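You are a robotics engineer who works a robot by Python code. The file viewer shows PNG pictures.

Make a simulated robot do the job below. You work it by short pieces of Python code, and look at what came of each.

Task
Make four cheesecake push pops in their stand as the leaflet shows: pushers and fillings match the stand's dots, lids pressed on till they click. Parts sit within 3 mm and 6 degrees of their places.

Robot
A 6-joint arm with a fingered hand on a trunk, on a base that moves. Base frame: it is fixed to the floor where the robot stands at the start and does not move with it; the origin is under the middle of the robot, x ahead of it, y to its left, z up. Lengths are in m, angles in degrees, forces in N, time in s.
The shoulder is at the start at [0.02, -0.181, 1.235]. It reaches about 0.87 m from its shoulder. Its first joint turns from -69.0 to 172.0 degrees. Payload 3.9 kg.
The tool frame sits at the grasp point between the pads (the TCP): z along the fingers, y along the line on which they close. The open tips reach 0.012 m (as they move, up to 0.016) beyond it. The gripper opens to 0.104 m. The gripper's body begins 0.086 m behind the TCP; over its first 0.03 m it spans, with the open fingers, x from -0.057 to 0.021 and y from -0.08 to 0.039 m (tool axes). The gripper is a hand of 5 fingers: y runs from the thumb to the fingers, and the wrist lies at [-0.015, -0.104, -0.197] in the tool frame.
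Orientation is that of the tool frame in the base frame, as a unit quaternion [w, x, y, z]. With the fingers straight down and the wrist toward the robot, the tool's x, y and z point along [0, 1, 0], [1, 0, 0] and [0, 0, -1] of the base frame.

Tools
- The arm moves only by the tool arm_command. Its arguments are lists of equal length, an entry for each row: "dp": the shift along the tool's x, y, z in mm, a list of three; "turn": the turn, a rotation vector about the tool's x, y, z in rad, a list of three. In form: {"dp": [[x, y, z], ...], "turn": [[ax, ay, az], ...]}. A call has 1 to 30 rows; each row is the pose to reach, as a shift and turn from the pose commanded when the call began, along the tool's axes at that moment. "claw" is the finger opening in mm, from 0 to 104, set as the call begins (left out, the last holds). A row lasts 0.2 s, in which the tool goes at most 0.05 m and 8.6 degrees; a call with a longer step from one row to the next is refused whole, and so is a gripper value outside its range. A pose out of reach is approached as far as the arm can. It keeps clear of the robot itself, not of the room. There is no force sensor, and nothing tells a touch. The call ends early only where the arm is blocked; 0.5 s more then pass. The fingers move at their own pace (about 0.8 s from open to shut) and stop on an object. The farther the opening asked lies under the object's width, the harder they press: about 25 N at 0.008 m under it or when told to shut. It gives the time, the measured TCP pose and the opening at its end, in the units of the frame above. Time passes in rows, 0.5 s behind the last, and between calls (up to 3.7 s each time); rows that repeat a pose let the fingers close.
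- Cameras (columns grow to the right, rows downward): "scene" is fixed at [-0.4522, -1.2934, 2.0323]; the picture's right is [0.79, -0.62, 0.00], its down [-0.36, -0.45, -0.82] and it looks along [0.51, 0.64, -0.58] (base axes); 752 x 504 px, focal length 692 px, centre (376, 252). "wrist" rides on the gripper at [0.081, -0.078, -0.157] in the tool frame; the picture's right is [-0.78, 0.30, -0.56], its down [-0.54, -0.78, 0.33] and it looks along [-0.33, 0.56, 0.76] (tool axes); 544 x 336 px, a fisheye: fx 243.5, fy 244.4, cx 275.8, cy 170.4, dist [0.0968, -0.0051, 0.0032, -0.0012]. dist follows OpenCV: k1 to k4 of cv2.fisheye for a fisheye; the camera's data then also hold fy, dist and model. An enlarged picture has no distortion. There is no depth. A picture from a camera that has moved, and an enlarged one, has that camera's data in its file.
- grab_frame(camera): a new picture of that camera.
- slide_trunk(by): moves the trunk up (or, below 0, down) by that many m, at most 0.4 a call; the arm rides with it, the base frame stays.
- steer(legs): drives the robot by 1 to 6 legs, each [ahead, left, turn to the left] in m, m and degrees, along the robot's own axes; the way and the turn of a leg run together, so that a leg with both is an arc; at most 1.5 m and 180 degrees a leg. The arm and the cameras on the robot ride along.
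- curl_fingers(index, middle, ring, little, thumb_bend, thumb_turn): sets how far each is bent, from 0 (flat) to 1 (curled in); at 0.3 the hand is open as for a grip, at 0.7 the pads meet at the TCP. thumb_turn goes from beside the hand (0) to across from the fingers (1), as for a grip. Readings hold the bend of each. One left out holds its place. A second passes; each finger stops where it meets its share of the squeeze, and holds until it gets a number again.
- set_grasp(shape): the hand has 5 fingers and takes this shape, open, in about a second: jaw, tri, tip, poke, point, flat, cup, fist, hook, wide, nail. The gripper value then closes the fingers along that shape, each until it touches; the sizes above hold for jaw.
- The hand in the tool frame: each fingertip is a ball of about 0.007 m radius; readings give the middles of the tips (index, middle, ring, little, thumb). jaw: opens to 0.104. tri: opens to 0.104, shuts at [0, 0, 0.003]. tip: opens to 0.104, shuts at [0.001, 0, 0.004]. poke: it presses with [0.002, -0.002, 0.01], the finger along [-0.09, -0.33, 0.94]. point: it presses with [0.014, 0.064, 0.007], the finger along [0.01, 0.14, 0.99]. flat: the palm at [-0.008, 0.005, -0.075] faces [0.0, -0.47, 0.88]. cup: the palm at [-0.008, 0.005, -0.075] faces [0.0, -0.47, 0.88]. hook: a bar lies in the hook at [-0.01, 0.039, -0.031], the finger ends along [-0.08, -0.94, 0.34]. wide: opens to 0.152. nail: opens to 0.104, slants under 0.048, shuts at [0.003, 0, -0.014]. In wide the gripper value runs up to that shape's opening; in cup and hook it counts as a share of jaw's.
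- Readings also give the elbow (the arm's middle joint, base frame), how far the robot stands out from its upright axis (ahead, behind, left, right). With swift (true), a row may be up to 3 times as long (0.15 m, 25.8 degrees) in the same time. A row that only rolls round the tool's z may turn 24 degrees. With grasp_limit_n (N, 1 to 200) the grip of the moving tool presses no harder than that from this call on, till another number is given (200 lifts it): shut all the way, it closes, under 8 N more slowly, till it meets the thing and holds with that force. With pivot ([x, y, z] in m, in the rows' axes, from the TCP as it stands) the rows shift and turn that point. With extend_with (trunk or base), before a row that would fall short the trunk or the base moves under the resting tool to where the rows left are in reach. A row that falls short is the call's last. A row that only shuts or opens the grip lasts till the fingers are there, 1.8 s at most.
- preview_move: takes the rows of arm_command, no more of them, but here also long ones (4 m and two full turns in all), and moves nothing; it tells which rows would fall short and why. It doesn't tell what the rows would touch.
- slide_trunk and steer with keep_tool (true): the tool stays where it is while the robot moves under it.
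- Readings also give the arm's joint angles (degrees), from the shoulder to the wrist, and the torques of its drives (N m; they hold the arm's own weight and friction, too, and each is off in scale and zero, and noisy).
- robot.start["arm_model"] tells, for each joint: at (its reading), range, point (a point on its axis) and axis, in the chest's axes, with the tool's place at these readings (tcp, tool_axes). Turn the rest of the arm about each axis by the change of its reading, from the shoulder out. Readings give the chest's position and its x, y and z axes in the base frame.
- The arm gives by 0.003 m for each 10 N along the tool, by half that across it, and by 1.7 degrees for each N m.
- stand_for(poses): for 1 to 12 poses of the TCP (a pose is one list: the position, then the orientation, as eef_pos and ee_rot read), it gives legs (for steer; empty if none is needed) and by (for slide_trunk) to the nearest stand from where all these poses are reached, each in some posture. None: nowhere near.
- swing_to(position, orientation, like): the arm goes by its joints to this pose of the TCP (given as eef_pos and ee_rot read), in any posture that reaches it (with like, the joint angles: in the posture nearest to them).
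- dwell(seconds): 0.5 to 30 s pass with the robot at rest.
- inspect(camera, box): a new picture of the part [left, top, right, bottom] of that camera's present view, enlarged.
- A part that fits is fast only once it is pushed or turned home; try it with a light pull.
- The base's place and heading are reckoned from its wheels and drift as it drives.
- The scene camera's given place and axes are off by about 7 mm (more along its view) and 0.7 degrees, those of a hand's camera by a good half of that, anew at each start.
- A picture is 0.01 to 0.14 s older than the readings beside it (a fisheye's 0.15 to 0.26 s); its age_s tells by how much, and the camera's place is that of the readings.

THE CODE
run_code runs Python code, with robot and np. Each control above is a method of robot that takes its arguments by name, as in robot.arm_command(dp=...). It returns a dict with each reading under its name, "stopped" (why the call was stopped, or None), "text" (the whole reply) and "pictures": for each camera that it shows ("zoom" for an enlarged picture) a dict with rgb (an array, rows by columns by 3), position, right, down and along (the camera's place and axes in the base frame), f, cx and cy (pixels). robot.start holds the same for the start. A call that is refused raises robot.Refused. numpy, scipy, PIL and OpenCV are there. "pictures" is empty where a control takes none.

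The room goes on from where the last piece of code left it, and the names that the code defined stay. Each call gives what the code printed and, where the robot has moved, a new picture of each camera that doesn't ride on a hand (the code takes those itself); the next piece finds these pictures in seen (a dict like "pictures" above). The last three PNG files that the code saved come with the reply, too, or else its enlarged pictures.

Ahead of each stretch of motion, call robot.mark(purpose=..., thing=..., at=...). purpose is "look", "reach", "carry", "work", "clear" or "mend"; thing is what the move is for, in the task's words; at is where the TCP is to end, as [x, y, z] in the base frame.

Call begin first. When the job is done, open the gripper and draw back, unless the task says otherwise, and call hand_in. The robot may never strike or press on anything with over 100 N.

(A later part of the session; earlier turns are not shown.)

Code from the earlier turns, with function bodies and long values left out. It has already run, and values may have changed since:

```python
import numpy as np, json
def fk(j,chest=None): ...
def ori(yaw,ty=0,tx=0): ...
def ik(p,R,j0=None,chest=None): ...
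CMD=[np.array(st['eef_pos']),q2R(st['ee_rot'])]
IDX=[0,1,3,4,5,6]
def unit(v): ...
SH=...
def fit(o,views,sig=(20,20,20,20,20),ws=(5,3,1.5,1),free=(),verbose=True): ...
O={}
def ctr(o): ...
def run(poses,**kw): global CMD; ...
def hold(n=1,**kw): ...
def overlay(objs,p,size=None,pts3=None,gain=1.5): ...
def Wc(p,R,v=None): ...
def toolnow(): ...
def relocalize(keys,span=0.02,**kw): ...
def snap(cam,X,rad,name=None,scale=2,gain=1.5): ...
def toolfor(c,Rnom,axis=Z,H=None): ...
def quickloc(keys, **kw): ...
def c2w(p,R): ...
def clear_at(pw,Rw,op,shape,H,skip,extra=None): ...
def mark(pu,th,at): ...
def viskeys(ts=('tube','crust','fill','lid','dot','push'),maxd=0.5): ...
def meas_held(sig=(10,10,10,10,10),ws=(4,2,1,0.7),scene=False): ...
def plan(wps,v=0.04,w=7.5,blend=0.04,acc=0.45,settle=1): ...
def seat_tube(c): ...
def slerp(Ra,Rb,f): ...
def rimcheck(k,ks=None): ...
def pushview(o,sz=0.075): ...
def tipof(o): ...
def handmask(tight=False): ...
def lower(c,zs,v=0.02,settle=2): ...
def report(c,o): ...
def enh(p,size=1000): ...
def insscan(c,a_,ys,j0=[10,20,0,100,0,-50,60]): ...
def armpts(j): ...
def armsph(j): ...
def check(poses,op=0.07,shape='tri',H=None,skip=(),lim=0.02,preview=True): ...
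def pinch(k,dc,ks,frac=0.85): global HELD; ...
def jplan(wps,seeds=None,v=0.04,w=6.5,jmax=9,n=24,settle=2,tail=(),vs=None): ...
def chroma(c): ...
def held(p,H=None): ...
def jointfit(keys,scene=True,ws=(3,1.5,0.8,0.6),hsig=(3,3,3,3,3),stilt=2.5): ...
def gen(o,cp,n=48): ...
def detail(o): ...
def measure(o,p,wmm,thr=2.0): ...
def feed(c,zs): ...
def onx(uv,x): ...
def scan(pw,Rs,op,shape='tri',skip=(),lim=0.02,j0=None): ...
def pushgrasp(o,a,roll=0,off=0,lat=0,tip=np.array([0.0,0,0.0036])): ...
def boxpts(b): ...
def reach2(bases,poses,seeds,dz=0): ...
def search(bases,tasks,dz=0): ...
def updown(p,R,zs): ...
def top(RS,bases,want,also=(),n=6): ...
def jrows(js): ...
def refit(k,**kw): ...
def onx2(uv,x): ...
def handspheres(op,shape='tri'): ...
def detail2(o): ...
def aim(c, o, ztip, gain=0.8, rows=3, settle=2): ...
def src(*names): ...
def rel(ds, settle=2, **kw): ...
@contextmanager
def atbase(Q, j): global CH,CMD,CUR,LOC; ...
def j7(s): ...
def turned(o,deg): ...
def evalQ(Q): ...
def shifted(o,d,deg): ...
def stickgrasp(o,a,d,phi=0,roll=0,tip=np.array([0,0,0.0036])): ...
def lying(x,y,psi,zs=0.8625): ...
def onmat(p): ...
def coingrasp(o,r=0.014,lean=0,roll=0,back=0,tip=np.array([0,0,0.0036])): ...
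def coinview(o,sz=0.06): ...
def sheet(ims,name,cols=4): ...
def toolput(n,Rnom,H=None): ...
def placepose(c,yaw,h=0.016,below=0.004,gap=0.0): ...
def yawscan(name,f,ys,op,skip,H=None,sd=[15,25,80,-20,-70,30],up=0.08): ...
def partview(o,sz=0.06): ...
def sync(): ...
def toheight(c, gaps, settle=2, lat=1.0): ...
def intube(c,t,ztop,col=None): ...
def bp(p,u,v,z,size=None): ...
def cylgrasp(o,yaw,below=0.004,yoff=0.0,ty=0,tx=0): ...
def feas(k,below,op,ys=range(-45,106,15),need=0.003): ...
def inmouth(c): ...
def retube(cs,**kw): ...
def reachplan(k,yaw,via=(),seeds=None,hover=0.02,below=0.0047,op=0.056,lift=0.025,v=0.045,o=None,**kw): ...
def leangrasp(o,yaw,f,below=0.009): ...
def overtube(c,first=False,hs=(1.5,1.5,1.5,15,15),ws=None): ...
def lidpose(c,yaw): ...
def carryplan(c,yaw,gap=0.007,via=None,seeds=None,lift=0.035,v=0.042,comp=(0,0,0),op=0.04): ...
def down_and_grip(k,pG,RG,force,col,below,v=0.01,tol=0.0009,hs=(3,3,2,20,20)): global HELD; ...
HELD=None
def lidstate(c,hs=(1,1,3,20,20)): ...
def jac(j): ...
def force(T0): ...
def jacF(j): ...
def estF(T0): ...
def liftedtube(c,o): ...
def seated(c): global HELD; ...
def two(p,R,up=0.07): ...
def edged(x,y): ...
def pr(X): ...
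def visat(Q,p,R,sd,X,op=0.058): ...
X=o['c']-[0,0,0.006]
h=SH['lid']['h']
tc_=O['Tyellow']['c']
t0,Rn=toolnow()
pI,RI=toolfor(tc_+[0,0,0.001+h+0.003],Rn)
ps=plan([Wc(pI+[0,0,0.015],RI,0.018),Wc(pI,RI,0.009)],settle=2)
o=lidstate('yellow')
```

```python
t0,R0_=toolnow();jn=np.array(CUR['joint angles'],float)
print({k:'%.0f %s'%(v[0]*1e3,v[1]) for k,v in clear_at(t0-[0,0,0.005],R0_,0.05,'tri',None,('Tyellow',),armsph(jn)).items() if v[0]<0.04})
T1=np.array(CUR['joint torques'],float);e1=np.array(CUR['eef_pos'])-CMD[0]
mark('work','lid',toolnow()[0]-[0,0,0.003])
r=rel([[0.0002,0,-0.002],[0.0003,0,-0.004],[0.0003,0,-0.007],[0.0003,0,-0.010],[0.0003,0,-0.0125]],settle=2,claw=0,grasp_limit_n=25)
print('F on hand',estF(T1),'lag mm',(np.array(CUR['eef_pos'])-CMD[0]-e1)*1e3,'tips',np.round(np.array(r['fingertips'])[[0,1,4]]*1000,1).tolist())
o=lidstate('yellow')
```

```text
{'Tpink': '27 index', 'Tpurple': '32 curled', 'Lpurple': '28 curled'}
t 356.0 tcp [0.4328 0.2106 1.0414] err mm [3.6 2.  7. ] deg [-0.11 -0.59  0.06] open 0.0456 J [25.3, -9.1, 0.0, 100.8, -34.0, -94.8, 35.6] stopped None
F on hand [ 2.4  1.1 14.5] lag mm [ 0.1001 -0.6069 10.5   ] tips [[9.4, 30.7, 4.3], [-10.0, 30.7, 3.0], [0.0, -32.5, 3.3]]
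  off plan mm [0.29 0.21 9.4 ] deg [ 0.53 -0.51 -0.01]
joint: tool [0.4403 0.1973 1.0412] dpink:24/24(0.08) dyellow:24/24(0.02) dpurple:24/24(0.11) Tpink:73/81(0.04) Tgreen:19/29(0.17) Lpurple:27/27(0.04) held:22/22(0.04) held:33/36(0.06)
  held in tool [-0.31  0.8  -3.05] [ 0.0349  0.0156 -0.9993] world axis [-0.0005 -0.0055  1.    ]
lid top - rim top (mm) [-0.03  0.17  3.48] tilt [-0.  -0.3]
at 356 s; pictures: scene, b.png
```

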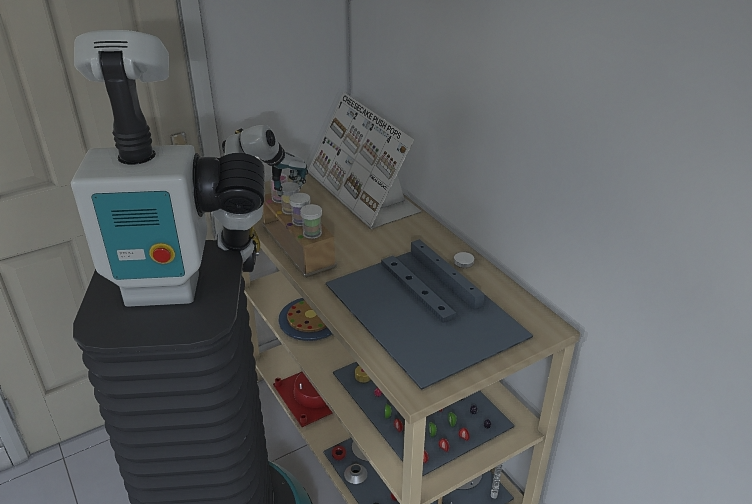

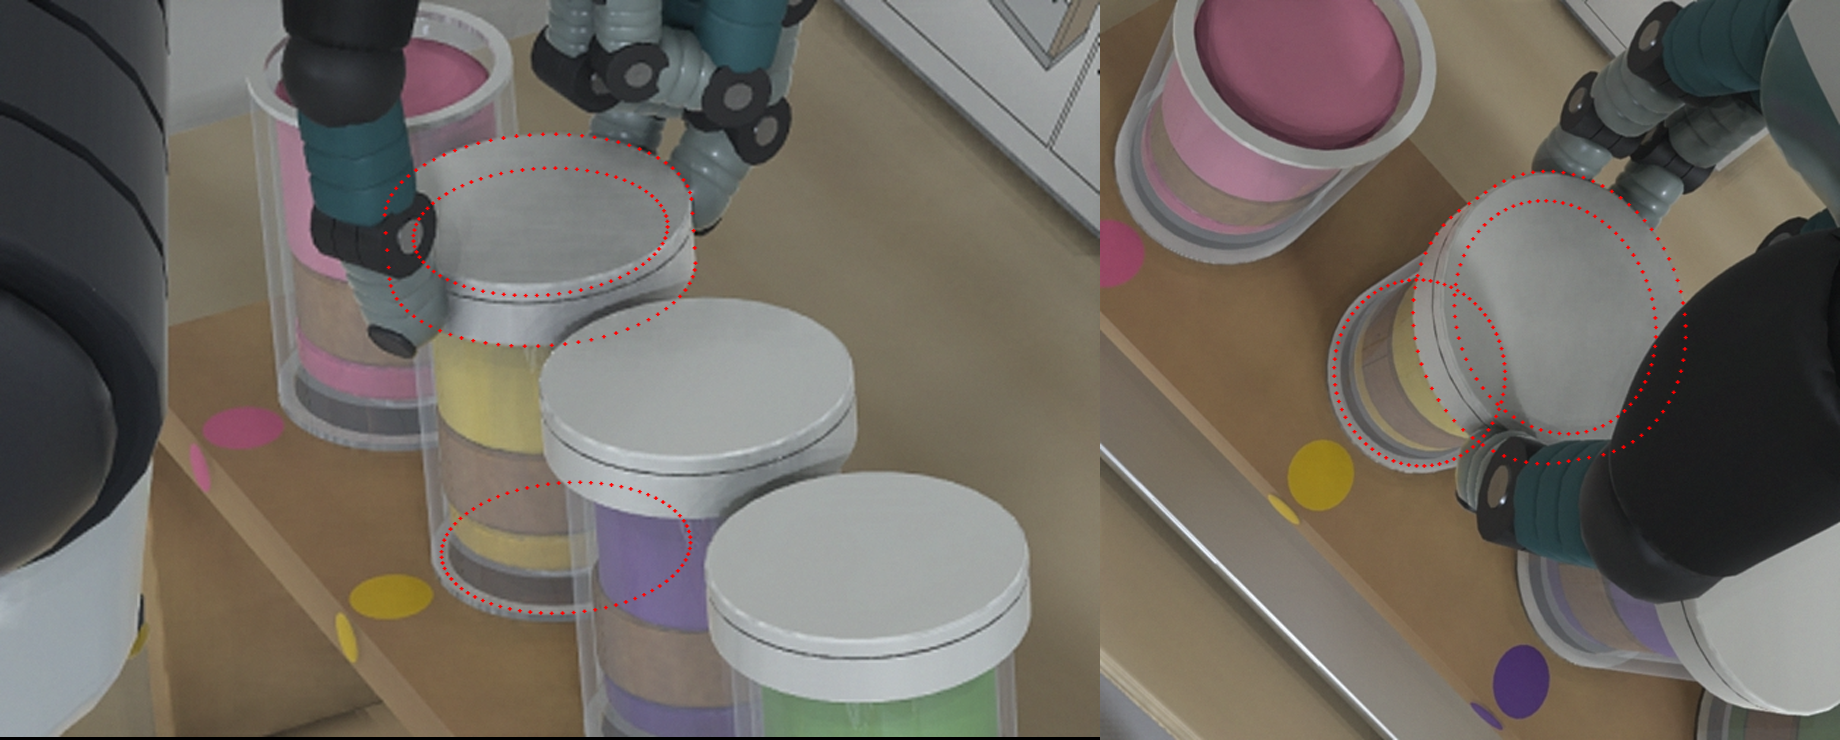

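```python
r=rel([[0,0,0.005],[0,0,0.010],[0,0,0.0125],[0,0,0.0142]],settle=2)
o=lidstate('yellow');T2,b=liftedtube('yellow',o)
```

```text
t 357.3 tcp [0.4326 0.2109 1.0432] err mm [ 3.4  2.3 -5.4] deg [-0.58  0.09  0.08] open 0.045 J [25.9, -9.1, 0.0, 101.3, -34.1, -96.4, 34.8] stopped None
  off plan mm [ 0.01 -0.67 -9.75] deg [-0.46  0.48 -0.01]
joint: tool [0.4404 0.1967 1.0456] dpink:24/24(0.05) dyellow:24/24(0.03) dpurple:24/24(0.15) Tpink:73/78(0.03) Tgreen:23/29(0.12) Lpurple:27/27(0.04) held:22/22(0.02) held:35/42(0.07)
  held in tool [-0.64  0.75 -1.92] [ 0.0178  0.0112 -0.9998] world axis [ 0.0069 -0.015   0.9999]
lid top - rim top (mm) [ 0.03 -0.78  6.76] tilt [ 0.4 -0.9]
Tyellow [0.4411 0.1963 1.0428] axis [ 0.005 -0.011  1.   ] inl ['40/96 0.05', '25/96 0.07'] {}
foot off hole mm [-0.2  -1.25  3.86] (rest z 0.85) tilt [ 0.3 -0.6]
at 357 s; pictures: scene, b.png, c.png
```

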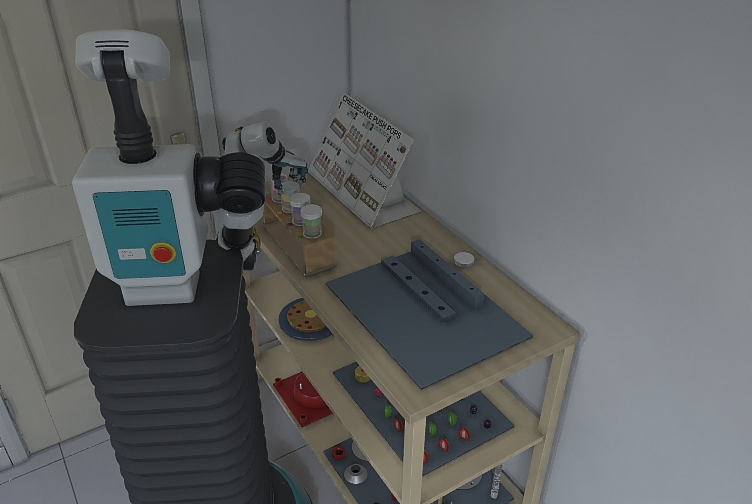

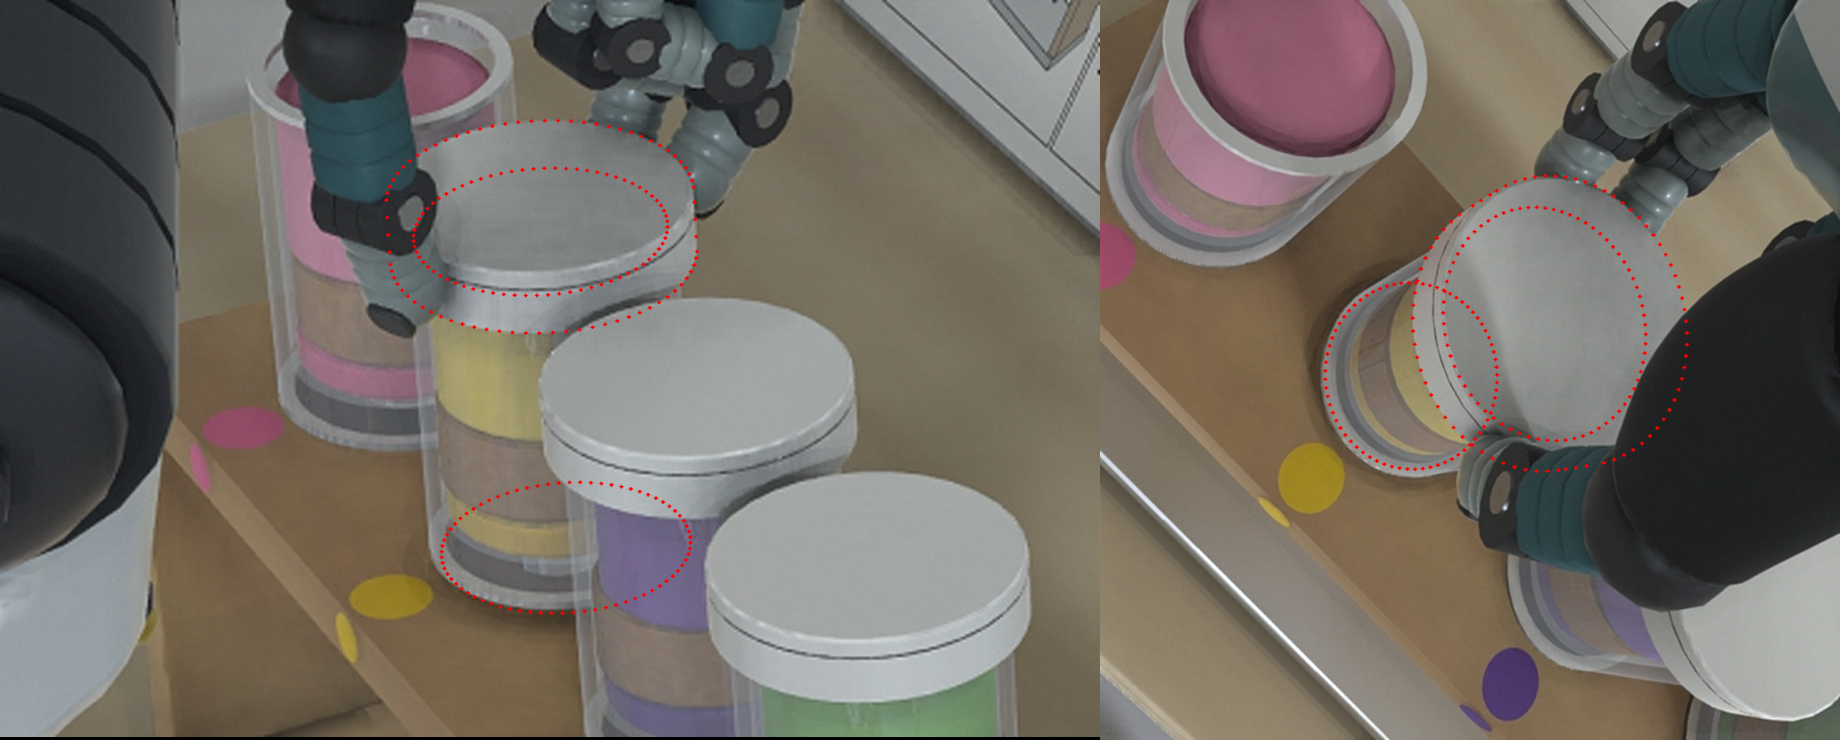

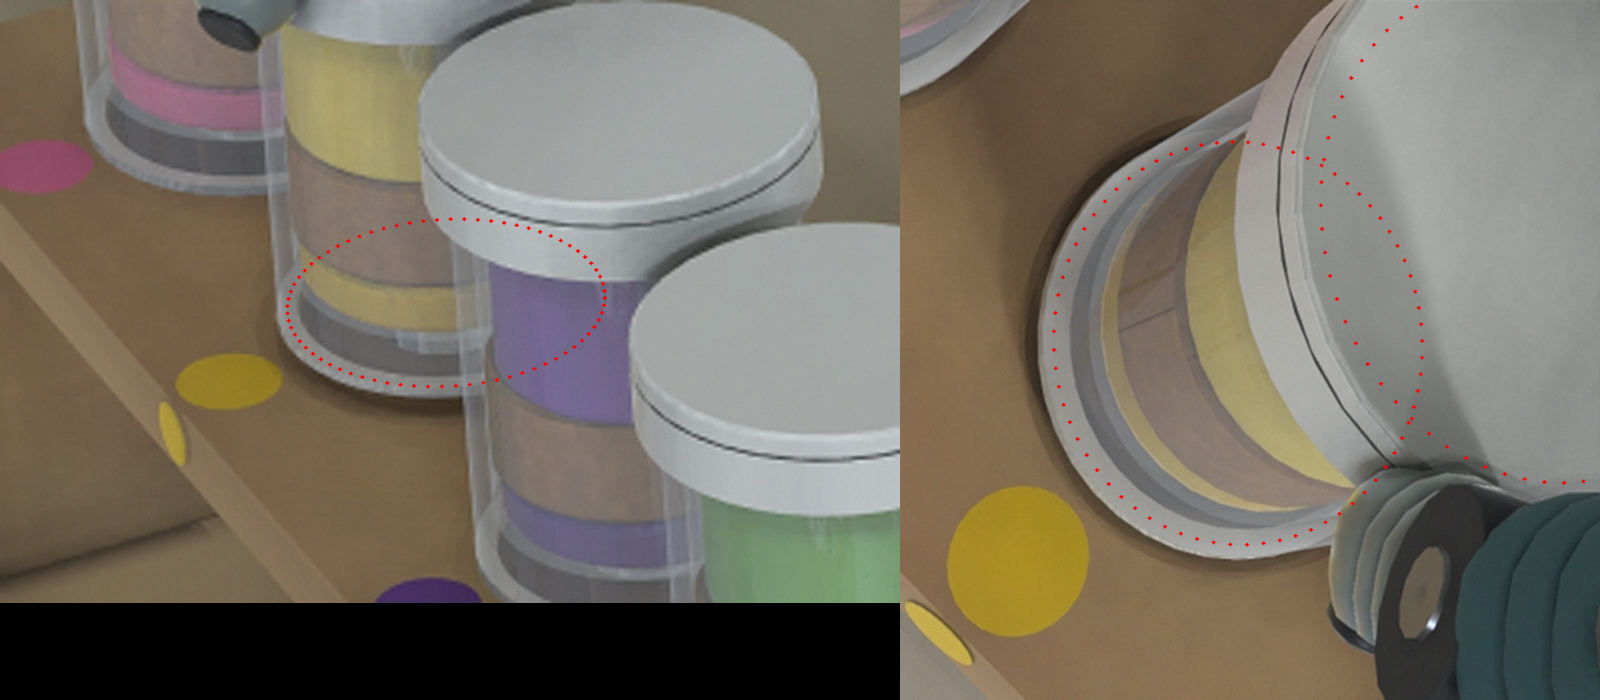

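```python
r=rel([[0.0001,0.0009,-0.002],[0.0001,0.001,-0.0052]],settle=1)
mark('clear','lid',toolnow()[0]);r=hold(2,claw=66)
L=seated('yellow');O['Tyellow']['c'][:2]=L['c'][:2]
for yaw in(10,15,18):
    ps,pG,RG=reachplan('lA',yaw,via=[([0.52,0.10,1.09],0.2),([0.65,-0.10,1.03],0.7)],seeds=[None,None,None,j7([18,53,40,50,-39,3])],below=0.0035,op=0.066,lift=0.03,hover=0.022)
```

```text
t 358.2 tcp [0.4332 0.2112 1.0419] err mm [ 4.   1.6 -1.5] deg [-0.65  0.    0.17] open 0.0448 J [25.7, -9.1, 0.0, 100.8, -34.0, -95.7, 35.2] stopped None
t 359.7 tcp [0.4331 0.2115 1.0394] err mm [ 3.9  1.9 -4. ] deg [-0.67  0.16  0.17] open 0.0678 J [25.6, -9.1, 0.0, 100.7, -33.9, -95.7, 35.3] stopped None
loc shift mm [0.5 0.7 0.2] mrad [0.5 0.7 0.4] tool [0.4408 0.1977 1.0405] dpink:24/24 dyellow:24/24 dpurple:24/24 Tpink:71/78 Tgreen:20/25 Lpurple:28/28
  off plan mm [0.34 0.01 0.06] deg [-0.09  0.   -0.02]
Lyellow [0.4415 0.1971 1.0443] axis [-0.002 -0.004  1.   ] inl ['31/54 0.03', '40/54 0.04'] {}
lid top - rim top [0.35 0.25 3.56] off hole [ 0.5 -1.2] tilt [-0.1 -0.2]
waypoint 2 unreachable 23.61019654118712
rows 24 ik err 0.1 margin 8 max step [7. 9. 8. 9. 9. 9.] end [  7.  56.  54.  43. -42.  24.]
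  near: {'wallB': '10mm middle r18', 'highbar': '29mm thumb r21', 'lA': '15mm middle r21', 'Tpink': '29mm index r0', 'Tyellow': '8mm middle r0', 'Tpurple': '27mm thumb r2', 'Lpurple': '23mm thumb r2', 'Lyellow': '5mm middle r0'}
   every row is in reach
waypoint 2 unreachable 26.50441818800428
rows 24 ik err 0.0 margin 8 max step [7. 9. 7. 9. 9. 9.] end [  8.  56.  53.  50. -41.  15.]
  near: {'wallB': '10mm middle r18', 'lA': '15mm middle r21', 'Tpink': '29mm index r0', 'Tyellow': '8mm middle r0', 'Tpurple': '27mm thumb r2', 'Lpurple': '23mm thumb r2', 'Lyellow': '5mm middle r0'}
   every row is in reach
waypoint 2 unreachable 28.117065940072663
rows 24 ik err 0.0 margin 8 max step [7. 9. 7. 9. 9. 9.] end [  8.  57.  52.  53. -40.   9.]
  near: {'wallB': '10mm palm r19', 'lA': '15mm middle r21', 'Tpink': '29mm index r0', 'Tyellow': '8mm middle r0', 'Tpurple': '27mm thumb r2', 'Lpurple': '23mm thumb r2', 'Lyellow': '5mm middle r0'}
   every row is in reach
at 360 s; pictures: scene, b.png
```

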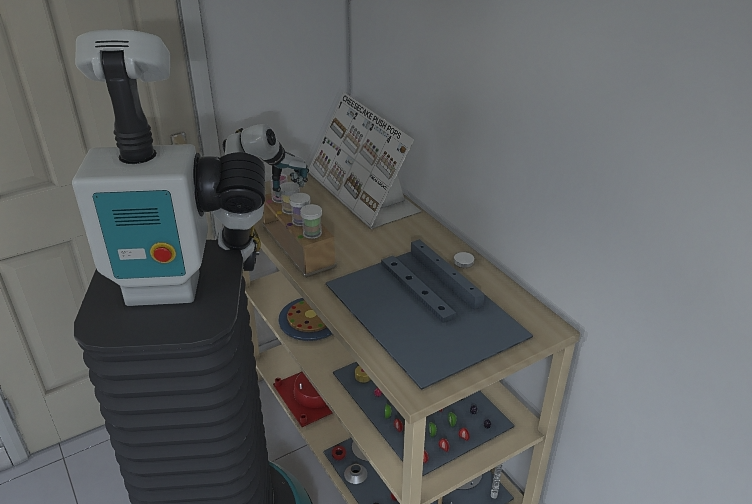

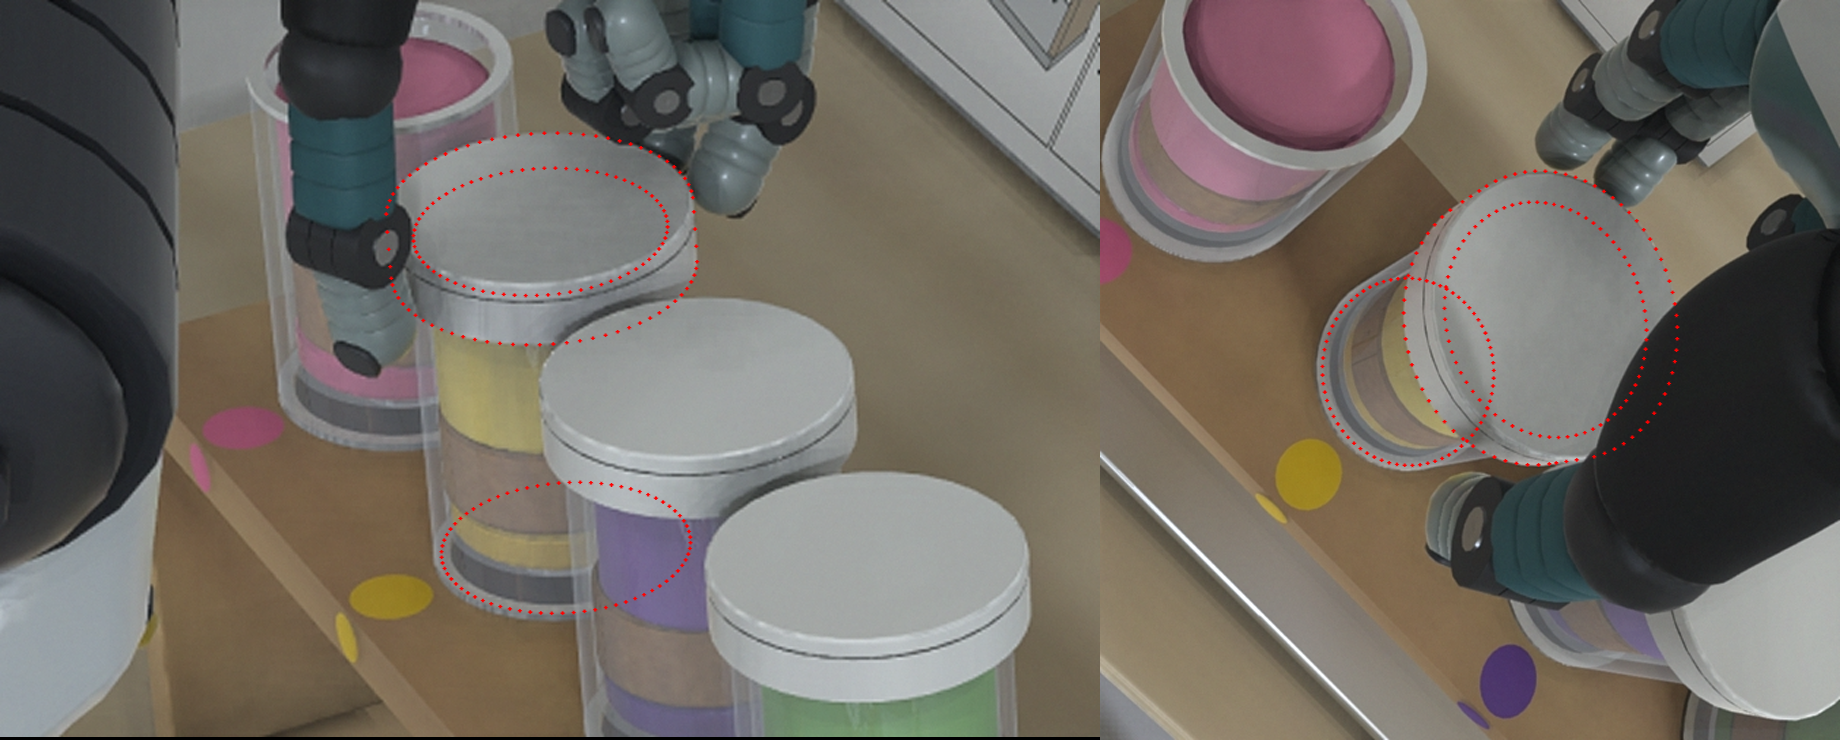

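```python
oh=dict(O['lA']);oh['c']=O['lA']['c']+[-0.006,0.001,0]
for via in([([0.56,0.13,1.085],0.2),([0.70,-0.07,1.0],0.7)],[([0.58,0.10,1.075],0.3)],[([0.55,0.14,1.09],0.2),([0.69,-0.05,1.0],0.7)]):
    ps,pG,RG=reachplan('lA',15,via=via,seeds=[None]*(len(via)+1)+[j7([18,53,40,50,-39,3])],below=0.0035,op=0.068,lift=0.03,hover=0.022,o=oh)
    print(np.round([c2w(*p)[0] for p in ps[::3]],3).tolist())
```

```text
rows 20 ik err 0.0 margin 14 max step [6. 8. 7. 9. 8. 7.] end [  5.  57.  56.  49. -40.  18.]
  near: {'wallB': '16mm middle r17', 'highbar': '23mm thumb r17', 'lA': '12mm middle r17', 'Tpink': '29mm index r0', 'Tyellow': '9mm middle r0', 'Tpurple': '30mm thumb r3', 'Lpurple': '25mm thumb r3', 'Lyellow': '6mm middle r0'}
   every row is in reach
[[0.441, 0.198, 1.052], [0.519, 0.16, 1.079], [0.613, 0.07, 1.071], [0.679, -0.035, 1.026], [0.719, -0.103, 0.973], [0.754, -0.198, 0.927], [0.755, -0.2, 0.897]]
rows 19 ik err 0.0 margin 14 max step [4. 9. 5. 9. 8. 4.] end [  5.  57.  56.  49. -40.  18.]
  near: {'wallB': '16mm middle r16', 'highbar': '23mm thumb r16', 'lA': '12mm middle r16', 'Tpink': '29mm index r0', 'Tyellow': '9mm middle r0', 'Tpurple': '18mm thumb r3', 'Lpurple': '13mm thumb r3', 'Lyellow': '6mm middle r0'}
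   every row is in reach
[[0.441, 0.198, 1.052], [0.521, 0.151, 1.067], [0.607, 0.07, 1.068], [0.676, -0.023, 1.001], [0.73, -0.134, 0.947], [0.755, -0.2, 0.908], [0.755, -0.2, 0.897]]
rows 20 ik err 0.0 margin 13 max step [6. 8. 6. 8. 8. 6.] end [  5.  57.  56.  49. -40.  18.]
  near: {'wallB': '16mm middle r17', 'highbar': '23mm thumb r17', 'lA': '12mm middle r17', 'Tpink': '29mm index r0', 'Tyellow': '9mm middle r0', 'Lyellow': '6mm middle r0'}
   every row is in reach
[[0.441, 0.197, 1.052], [0.516, 0.164, 1.086], [0.609, 0.078, 1.071], [0.673, -0.022, 1.02], [0.719, -0.105, 0.968], [0.754, -0.199, 0.927], [0.755, -0.2, 0.897]]
at 360 s; pictures: scene
```

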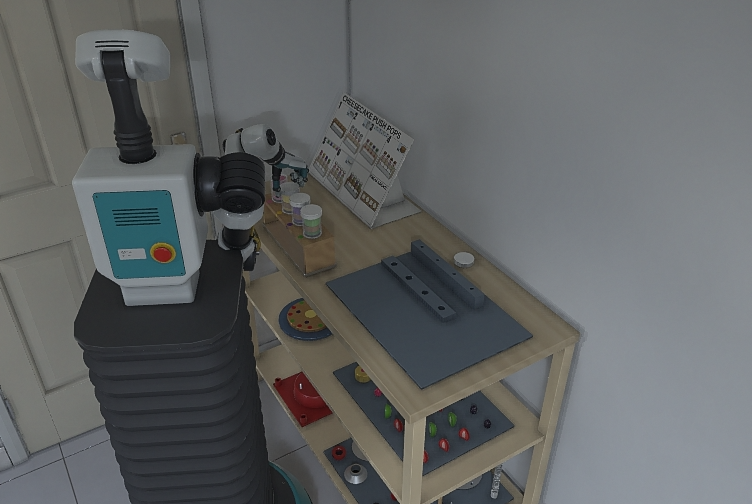

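```python
j=np.array(CUR['joint angles'],float);off=fk(j)[0]-CMD[0];JJ=[]
for p,R in ps: j,e=ik(p+off,R,j);JJ.append(j[IDX])
JJ=np.array(JJ);print(np.round(JJ[::2]).astype(int).tolist());m=np.maximum(JJ[:,0]-8,JJ[:,1]-2).min();print(m)
if m>3:
    mark('reach','lid',cylgrasp(O['lA'],15,0.0035)[0]);r=run(ps)
    tp=toolnow()[0];ks=[k for k in viskeys(ts=('lid','dot'),maxd=0.6)];print(ks);V=relocalize(['lA'],span=0.012);print('off plan',np.round((toolnow()[0]-tp)*1e3,1))
    O['lA']=fit(O['lA'],[V['lA'],snap('scene',ctr(O['lA']),0.045)],sig=(1,1,1,10,10),ws=(2,1,0.7))
    partview(O['lA'],0.08)
```

```text
[[26, -9, 102, -34, -97, 35], [31, -2, 102, -26, -101, 34], [32, 15, 100, -10, -102, 37], [27, 29, 98, 3, -96, 40], [17, 43, 95, 15, -85, 44], [6, 55, 90, 29, -68, 47], [1, 61, 79, 42, -54, 40], [-2, 63, 67, 50, -44, 29], [3, 59, 58, 50, -41, 20], [5, 57, 56, 49, -40, 18]]
18.48358312502526
t 364.8 tcp [ 0.7566 -0.1814  0.8999] err mm [ 4.2 -0.4 -0.2] deg [-0.71 -0.04  0.29] open 0.0678 J [2.8, 58.4, 0.0, 58.6, 48.2, -40.9, 20.4] stopped None
['lA']
coarse [-0.002  0.     0.   ]
loc shift mm [1.8 0.3 1.1] mrad [-0.2 -0.4  0. ] tool [ 0.7554 -0.2021  0.9013] lA:52/54
off plan [ 0.5 -1.8  4.1]
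lA [ 0.7608 -0.2013  0.8748] axis [-0.001 -0.002  1.   ] inl ['54/54 0.04', '48/54 0.05'] {}
tips rel. top centre (tool x, y, down) [[9.3, 33.9, -22.3], [-8.8, 35.1, -22.8], [0.5, -46.8, -23.5]]
at 365 s; pictures: scene, b.png
```

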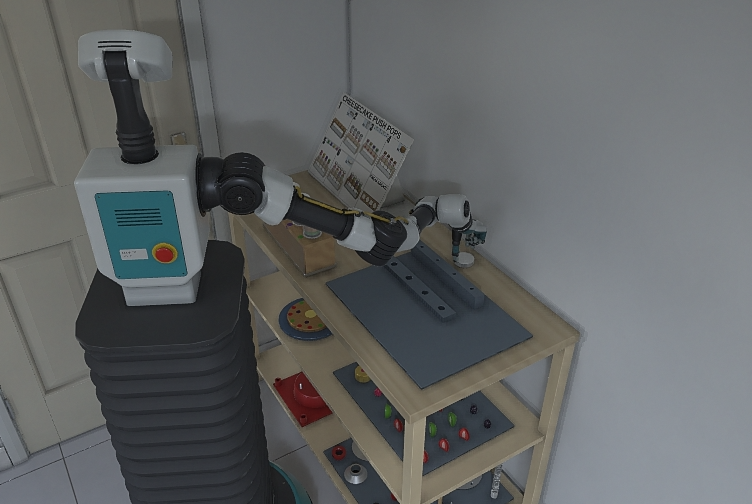

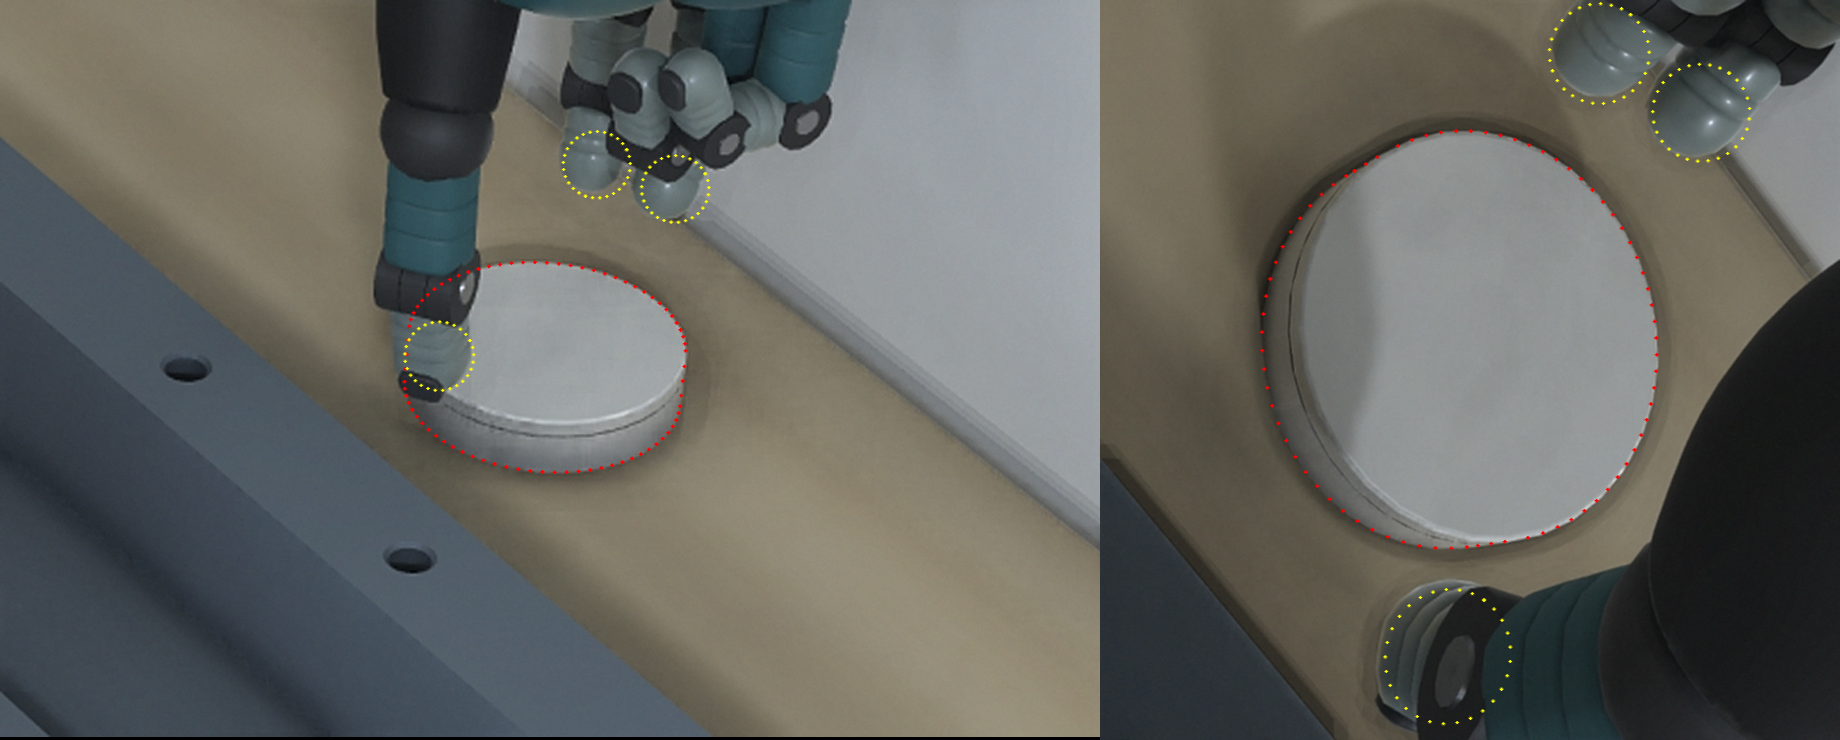

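```python
pG,RG=cylgrasp(O['lA'],15,0.0038);pG=pG+[-0.0003,-0.001,0]
ps=plan([Wc(pG+[0,0,0.016],RG),Wc(pG,RG)],v=0.009,settle=2);check(ps,0.068,'tri',lim=0.05)
r=run(ps);quickloc(['lA']);pG,RG=cylgrasp(O['lA'],15,0.0038);t,R=toolnow();d=pG-t;print('left to go mm',np.round(d*1e3,1),np.round(R.T@d*1e3,1))
partview(O['lA'])
```

```text
rows 7 ik err 0.0 margin 29 max step [3. 1. 3. 1. 1. 3.] end [ 11.  54.  49.  48. -39.  12.]
  near: {'table': '0mm thumb r4', 'wallB': '11mm middle r2', 'mat': '3mm thumb r4', 'highbar': '25mm thumb r0', 'lA': '6mm index r4'}
   every row is in reach
t 366.2 tcp [ 0.7618 -0.1812  0.8746] err mm [ 4.3 -0.1  0.9] deg [-0.6   0.04  0.04] open 0.0678 J [11.3, 53.5, 0.0, 48.4, 47.0, -39.5, 11.8] stopped None
loc shift mm [-1.8 -0.1  1.3] mrad [-0.3 -0.4 -0.1] tool [ 0.7604 -0.201   0.8748] lA:36/36
  off plan mm [-0.15  1.28 -0.07] deg [ 0.07  0.07 -0.2 ]
left to go mm [ 0.4 -0.3  0.1] [-0.4  0.4 -0.1]
tips rel. top centre (tool x, y, down) [[9.1, 38.9, 4.2], [-9.0, 40.1, 3.7], [0.3, -41.8, 3.0]]
at 366 s; pictures: scene, b.png
```

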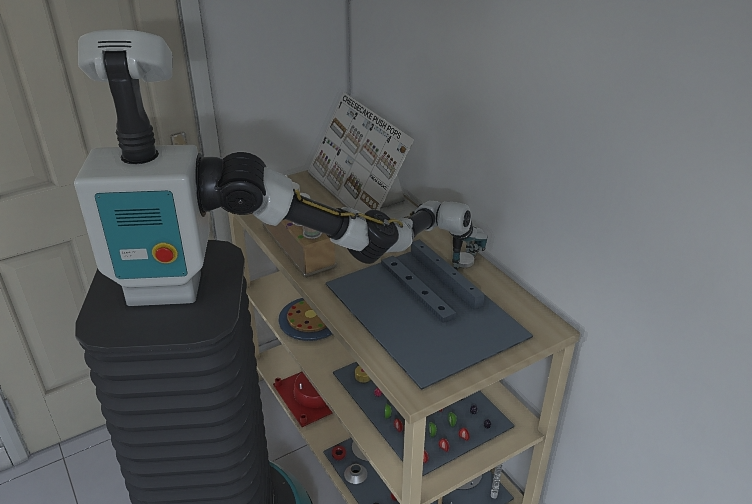

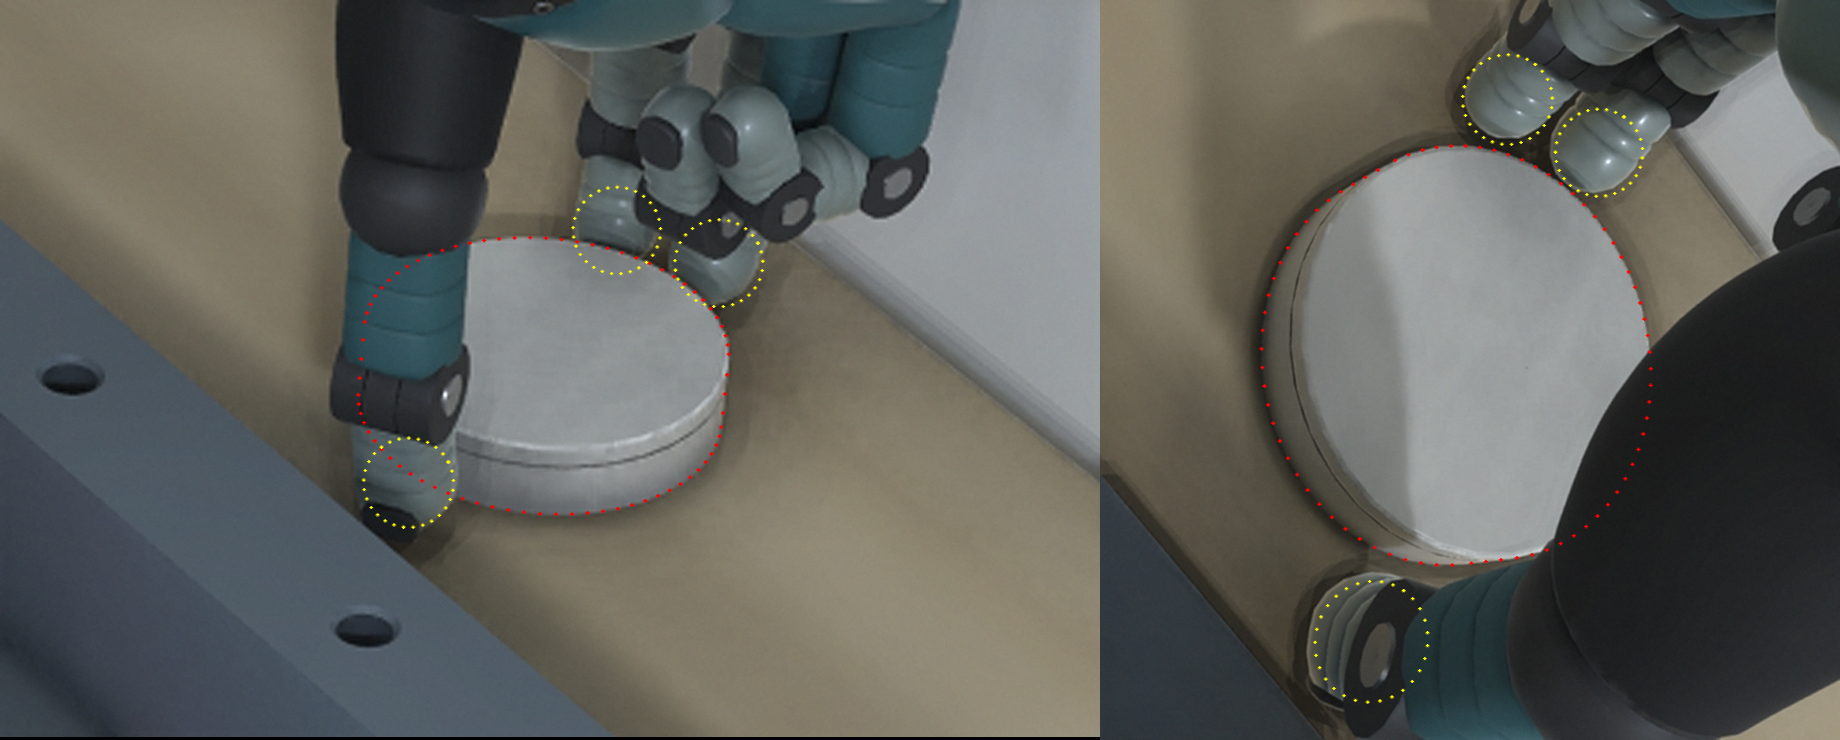

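```python
r=hold(2,claw=0,grasp_limit_n=12)
t,R=toolnow();o=O.pop('lA');HELD=dict(t='lid',c=R.T@(o['c']-t),a=R.T@o['a'],k='lA',col=None)
sync();o,ph=meas_held(scene=True,sig=(3,3,2,20,20),ws=(3,1.5,0.8));partview(o)
for via in([([0.69,-0.05,1.0],0.3),([0.55,0.17,1.085],0.8)],[([0.69,-0.04,0.99],0.3),([0.56,0.18,1.08],0.8)]):
    ps,pI,RI=carryplan('pink',10,gap=0.005,via=via,seeds=[None,None,None,j7([36,-10,83,-36,-92,40])],comp=(0.0003,-0.0005,0.003),op=0.058)
    j=np.array(CUR['joint angles'],float);off=fk(j)[0]-CMD[0];JJ=[]
    for p,R in ps: j,e=ik(p+off,R,j);JJ.append(j[IDX])
    JJ=np.array(JJ);print(np.maximum(JJ[:,0]-8,JJ[:,1]-2).min(),np.round([c2w(*p)[0] for p in ps[::2]],3).tolist())
```

```text
t 368.0 tcp [ 0.7619 -0.1814  0.8747] err mm [ 4.4 -0.3  1. ] deg [-0.6   0.04  0.04] open 0.0497 J [11.3, 53.5, 0.0, 48.4, 46.9, -39.5, 11.9] stopped None
held [ 0.7597 -0.2018  0.8754] axis [-0.007 -0.022  1.   ] inl ['24/54 0.06', '37/54 0.06'] {}
held in tool [-0.55 -0.87 -0.64] [-0.0165 -0.012  -0.9998]
tips rel. top centre (tool x, y, down) [[9.8, 32.0, 4.5], [-7.3, 32.7, 4.6], [0.5, -33.8, 2.9]]
rows 25 ik err 0.0 margin 11 max step [5. 7. 7. 7. 8. 6.] end [ 39. -12.  82. -37. -94.  40.]
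  near: {'wallB': '10mm palm r1', 'highbar': '25mm thumb r4', 'Tpink': '8mm held r22', 'Tyellow': '21mm held r22', 'Lyellow': '16mm held r22'}
   every row is in reach
22.50036143769095 [[0.761, -0.206, 0.882], [0.759, -0.194, 0.911], [0.74, -0.125, 0.94], [0.708, -0.063, 0.978], [0.687, -0.052, 1.001], [0.665, -0.017, 1.01], [0.629, 0.051, 1.032], [0.589, 0.117, 1.061], [0.543, 0.178, 1.087], [0.487, 0.237, 1.089], [0.453, 0.268, 1.078], [0.453, 0.269, 1.061], [0.453, 0.269, 1.061]]
rows 25 ik err 0.0 margin 11 max step [5. 6. 6. 7. 7. 5.] end [ 39. -12.  82. -37. -94.  40.]
  near: {'wallB': '10mm palm r1', 'highbar': '22mm thumb r4', 'Tpink': '8mm held r22', 'Tyellow': '21mm held r22', 'Lyellow': '16mm held r22'}
   every row is in reach
22.888710873852478 [[0.761, -0.206, 0.882], [0.759, -0.194, 0.912], [0.739, -0.123, 0.938], [0.708, -0.06, 0.971], [0.688, -0.04, 0.99], [0.671, -0.007, 1.0], [0.639, 0.061, 1.027], [0.601, 0.126, 1.058], [0.553, 0.187, 1.081], [0.492, 0.241, 1.084], [0.454, 0.269, 1.078], [0.453, 0.269, 1.061], [0.453, 0.269, 1.061]]
at 368 s; pictures: scene, b.png
```

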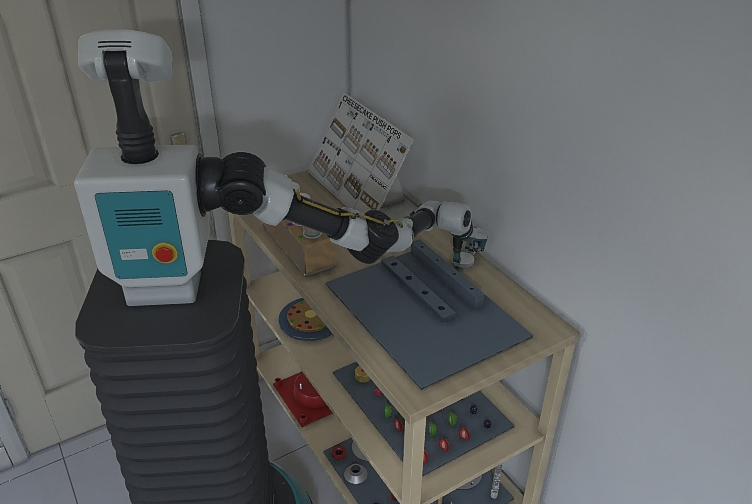

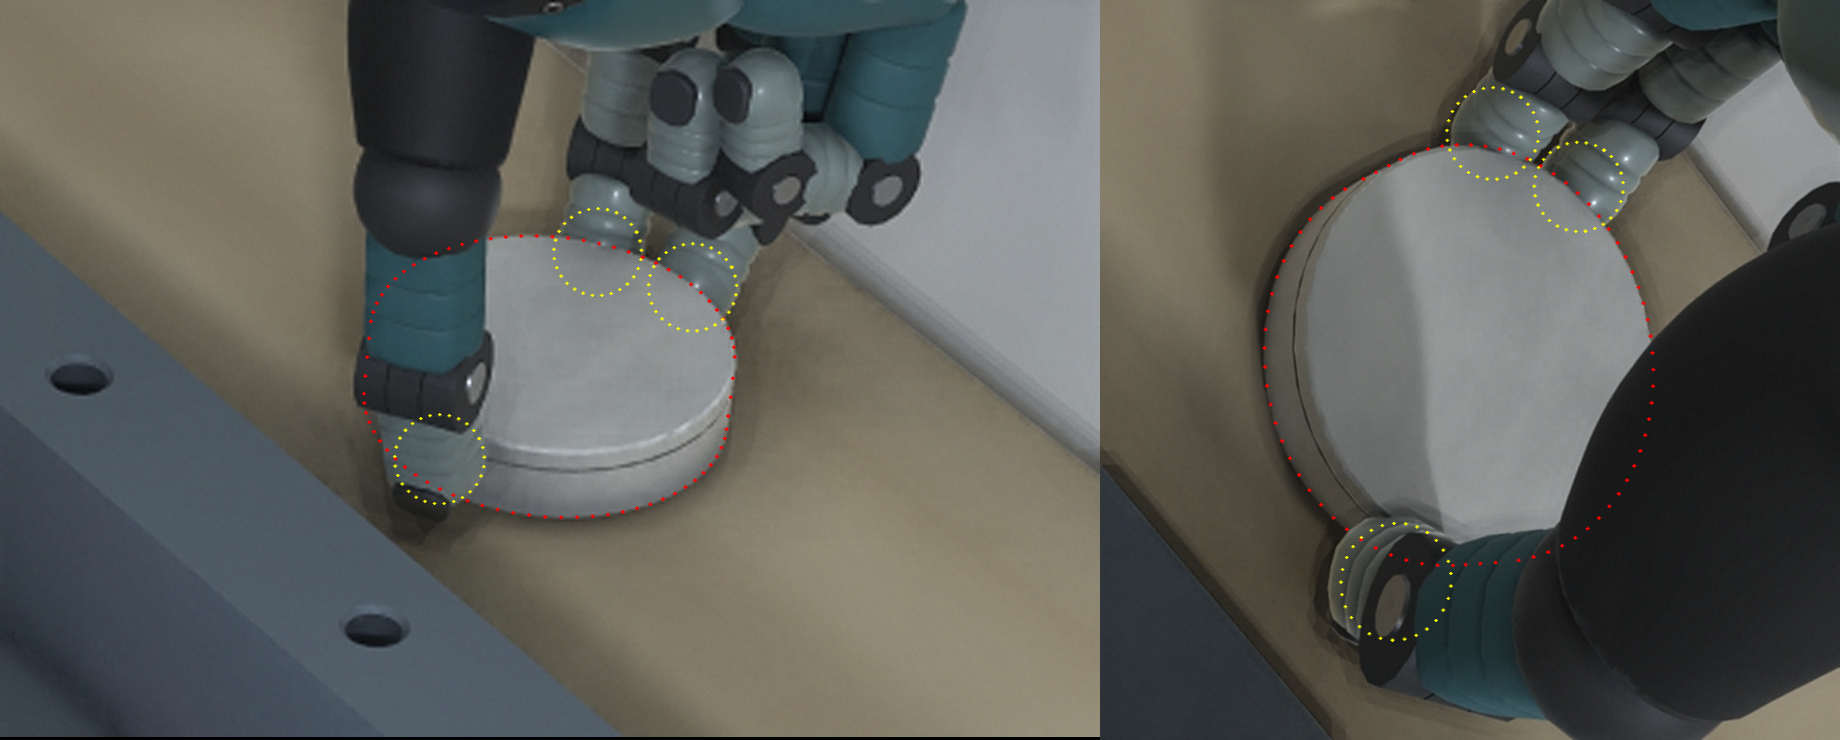

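```python
t0,R0_=toolnow();pI,RI=toolfor(O['Tpink']['c']+[0,0,0.001+SH['lid']['h']+0.005]+np.array([0.0003,-0.0005,0.003]),ori(10))
wps=[Wc(t0+[-0.004,0.002,0.035],R0_,0.02),Wc(np.array([0.725,-0.10,0.965]),slerp(R0_,RI,0.2),0.036),Wc(np.array([0.645,0.055,1.04]),slerp(R0_,RI,0.5),0.036),Wc(np.array([0.55,0.185,1.085]),slerp(R0_,RI,0.8),0.04),Wc(pI+[0,0,0.022],RI,0.04),Wc(pI,RI,0.013)]
ps=plan(wps,v=0.04,w=7.5,blend=0.03,settle=2);check(ps,0.058,'tri',H=HELD,lim=0.04,skip=('table','mat'))
j=np.array(CUR['joint angles'],float);off=fk(j)[0]-CMD[0];JJ=[]
for p,R in ps: j,e=ik(p+off,R,j);JJ.append(j[IDX])
JJ=np.array(JJ);print(np.maximum(JJ[:,0]-8,JJ[:,1]-2).min(),np.round(JJ).astype(int).tolist())
```

```text
rows 24 ik err 0.0 margin 11 max step [4. 6. 6. 7. 6. 7.] end [ 39. -12.  82. -37. -94.  40.]
  near: {'wallB': '13mm palm r0', 'highbar': '25mm thumb r3', 'Tpink': '8mm held r21', 'Tyellow': '21mm held r21', 'Lyellow': '16mm held r21'}
   every row is in reach
22.961216385949363 [[9, 55, 51, 48, -40, 14], [5, 58, 57, 49, -41, 19], [1, 60, 63, 47, -43, 26], [1, 60, 69, 43, -47, 32], [2, 59, 74, 39, -52, 37], [4, 57, 79, 35, -57, 40], [7, 55, 83, 31, -63, 42], [10, 52, 86, 27, -69, 43], [14, 47, 89, 23, -75, 43], [18, 42, 90, 18, -81, 42], [22, 37, 91, 13, -86, 40], [26, 31, 92, 7, -90, 39], [30, 25, 92, 0, -94, 37], [33, 19, 92, -6, -96, 36], [36, 12, 90, -13, -98, 35], [38, 6, 89, -19, -99, 35], [39, 0, 88, -25, -99, 35], [40, -5, 86, -31, -98, 36], [40, -10, 84, -35, -97, 37], [40, -12, 83, -37, -96, 38], [39, -12, 82, -37, -95, 39], [39, -12, 82, -37, -94, 40], [39, -12, 82, -37, -94, 40], [39, -12, 82, -37, -94, 40]]
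at 368 s; pictures: scene
```

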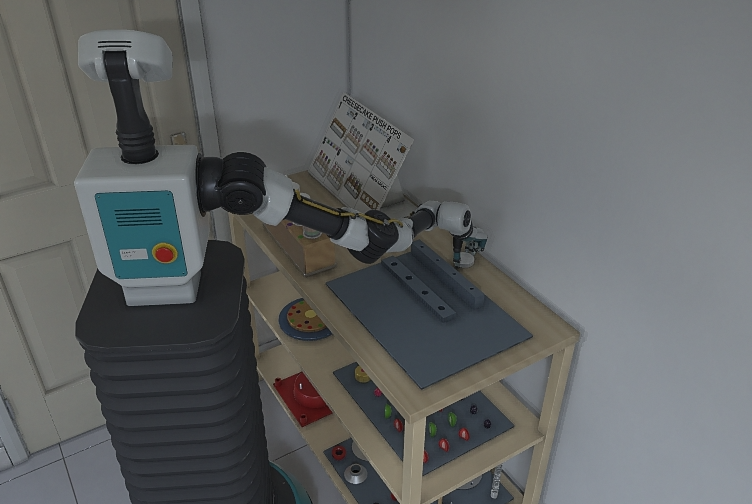

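```python
mark('carry','lid',pI);r=run(ps)
o,d=overtube('pink',True,hs=(2,2,2,25,25),ws=(3,2,1.2,0.9))
```

```text
t 373.5 tcp [0.4425 0.2849 1.0551] err mm [ 3.4  3.  -4.4] deg [-0.33  0.21  0.11] open 0.0489 J [38.2, -11.8, 0.0, 81.4, -37.2, -93.6, 39.6] stopped None
coarse [-0.001  0.001  0.   ]
loc shift mm [-0.2 -0.7  0.8] mrad [ 0.9 -0.4  2.6] tool [0.4512 0.2716 1.0571] dpink:24/24 dyellow:24/24 Tpink:38/43 Tpurple:22/25 Lpurple:46/46
  off plan mm [0.05 0.02 0.01] deg [-0.04  0.03 -0.06]
joint: tool [0.4513 0.2714 1.0574] dpink:24/24(0.04) dyellow:24/24(0.03) Tpink:33/41(0.14) Tpurple:22/30(0.25) Lpurple:42/42(0.04) held:18/24(0.20) held:33/40(0.08)
  held in tool [-1.46 -0.21  0.71] [-0.0258 -0.0167 -0.9995] world axis [ 0.0015 -0.0151  0.9999]
bottom - rim top (mm) [-0.36  1.16  3.45] tilt deg [ 0.1 -0.9]
at 374 s; pictures: scene, b.png
```

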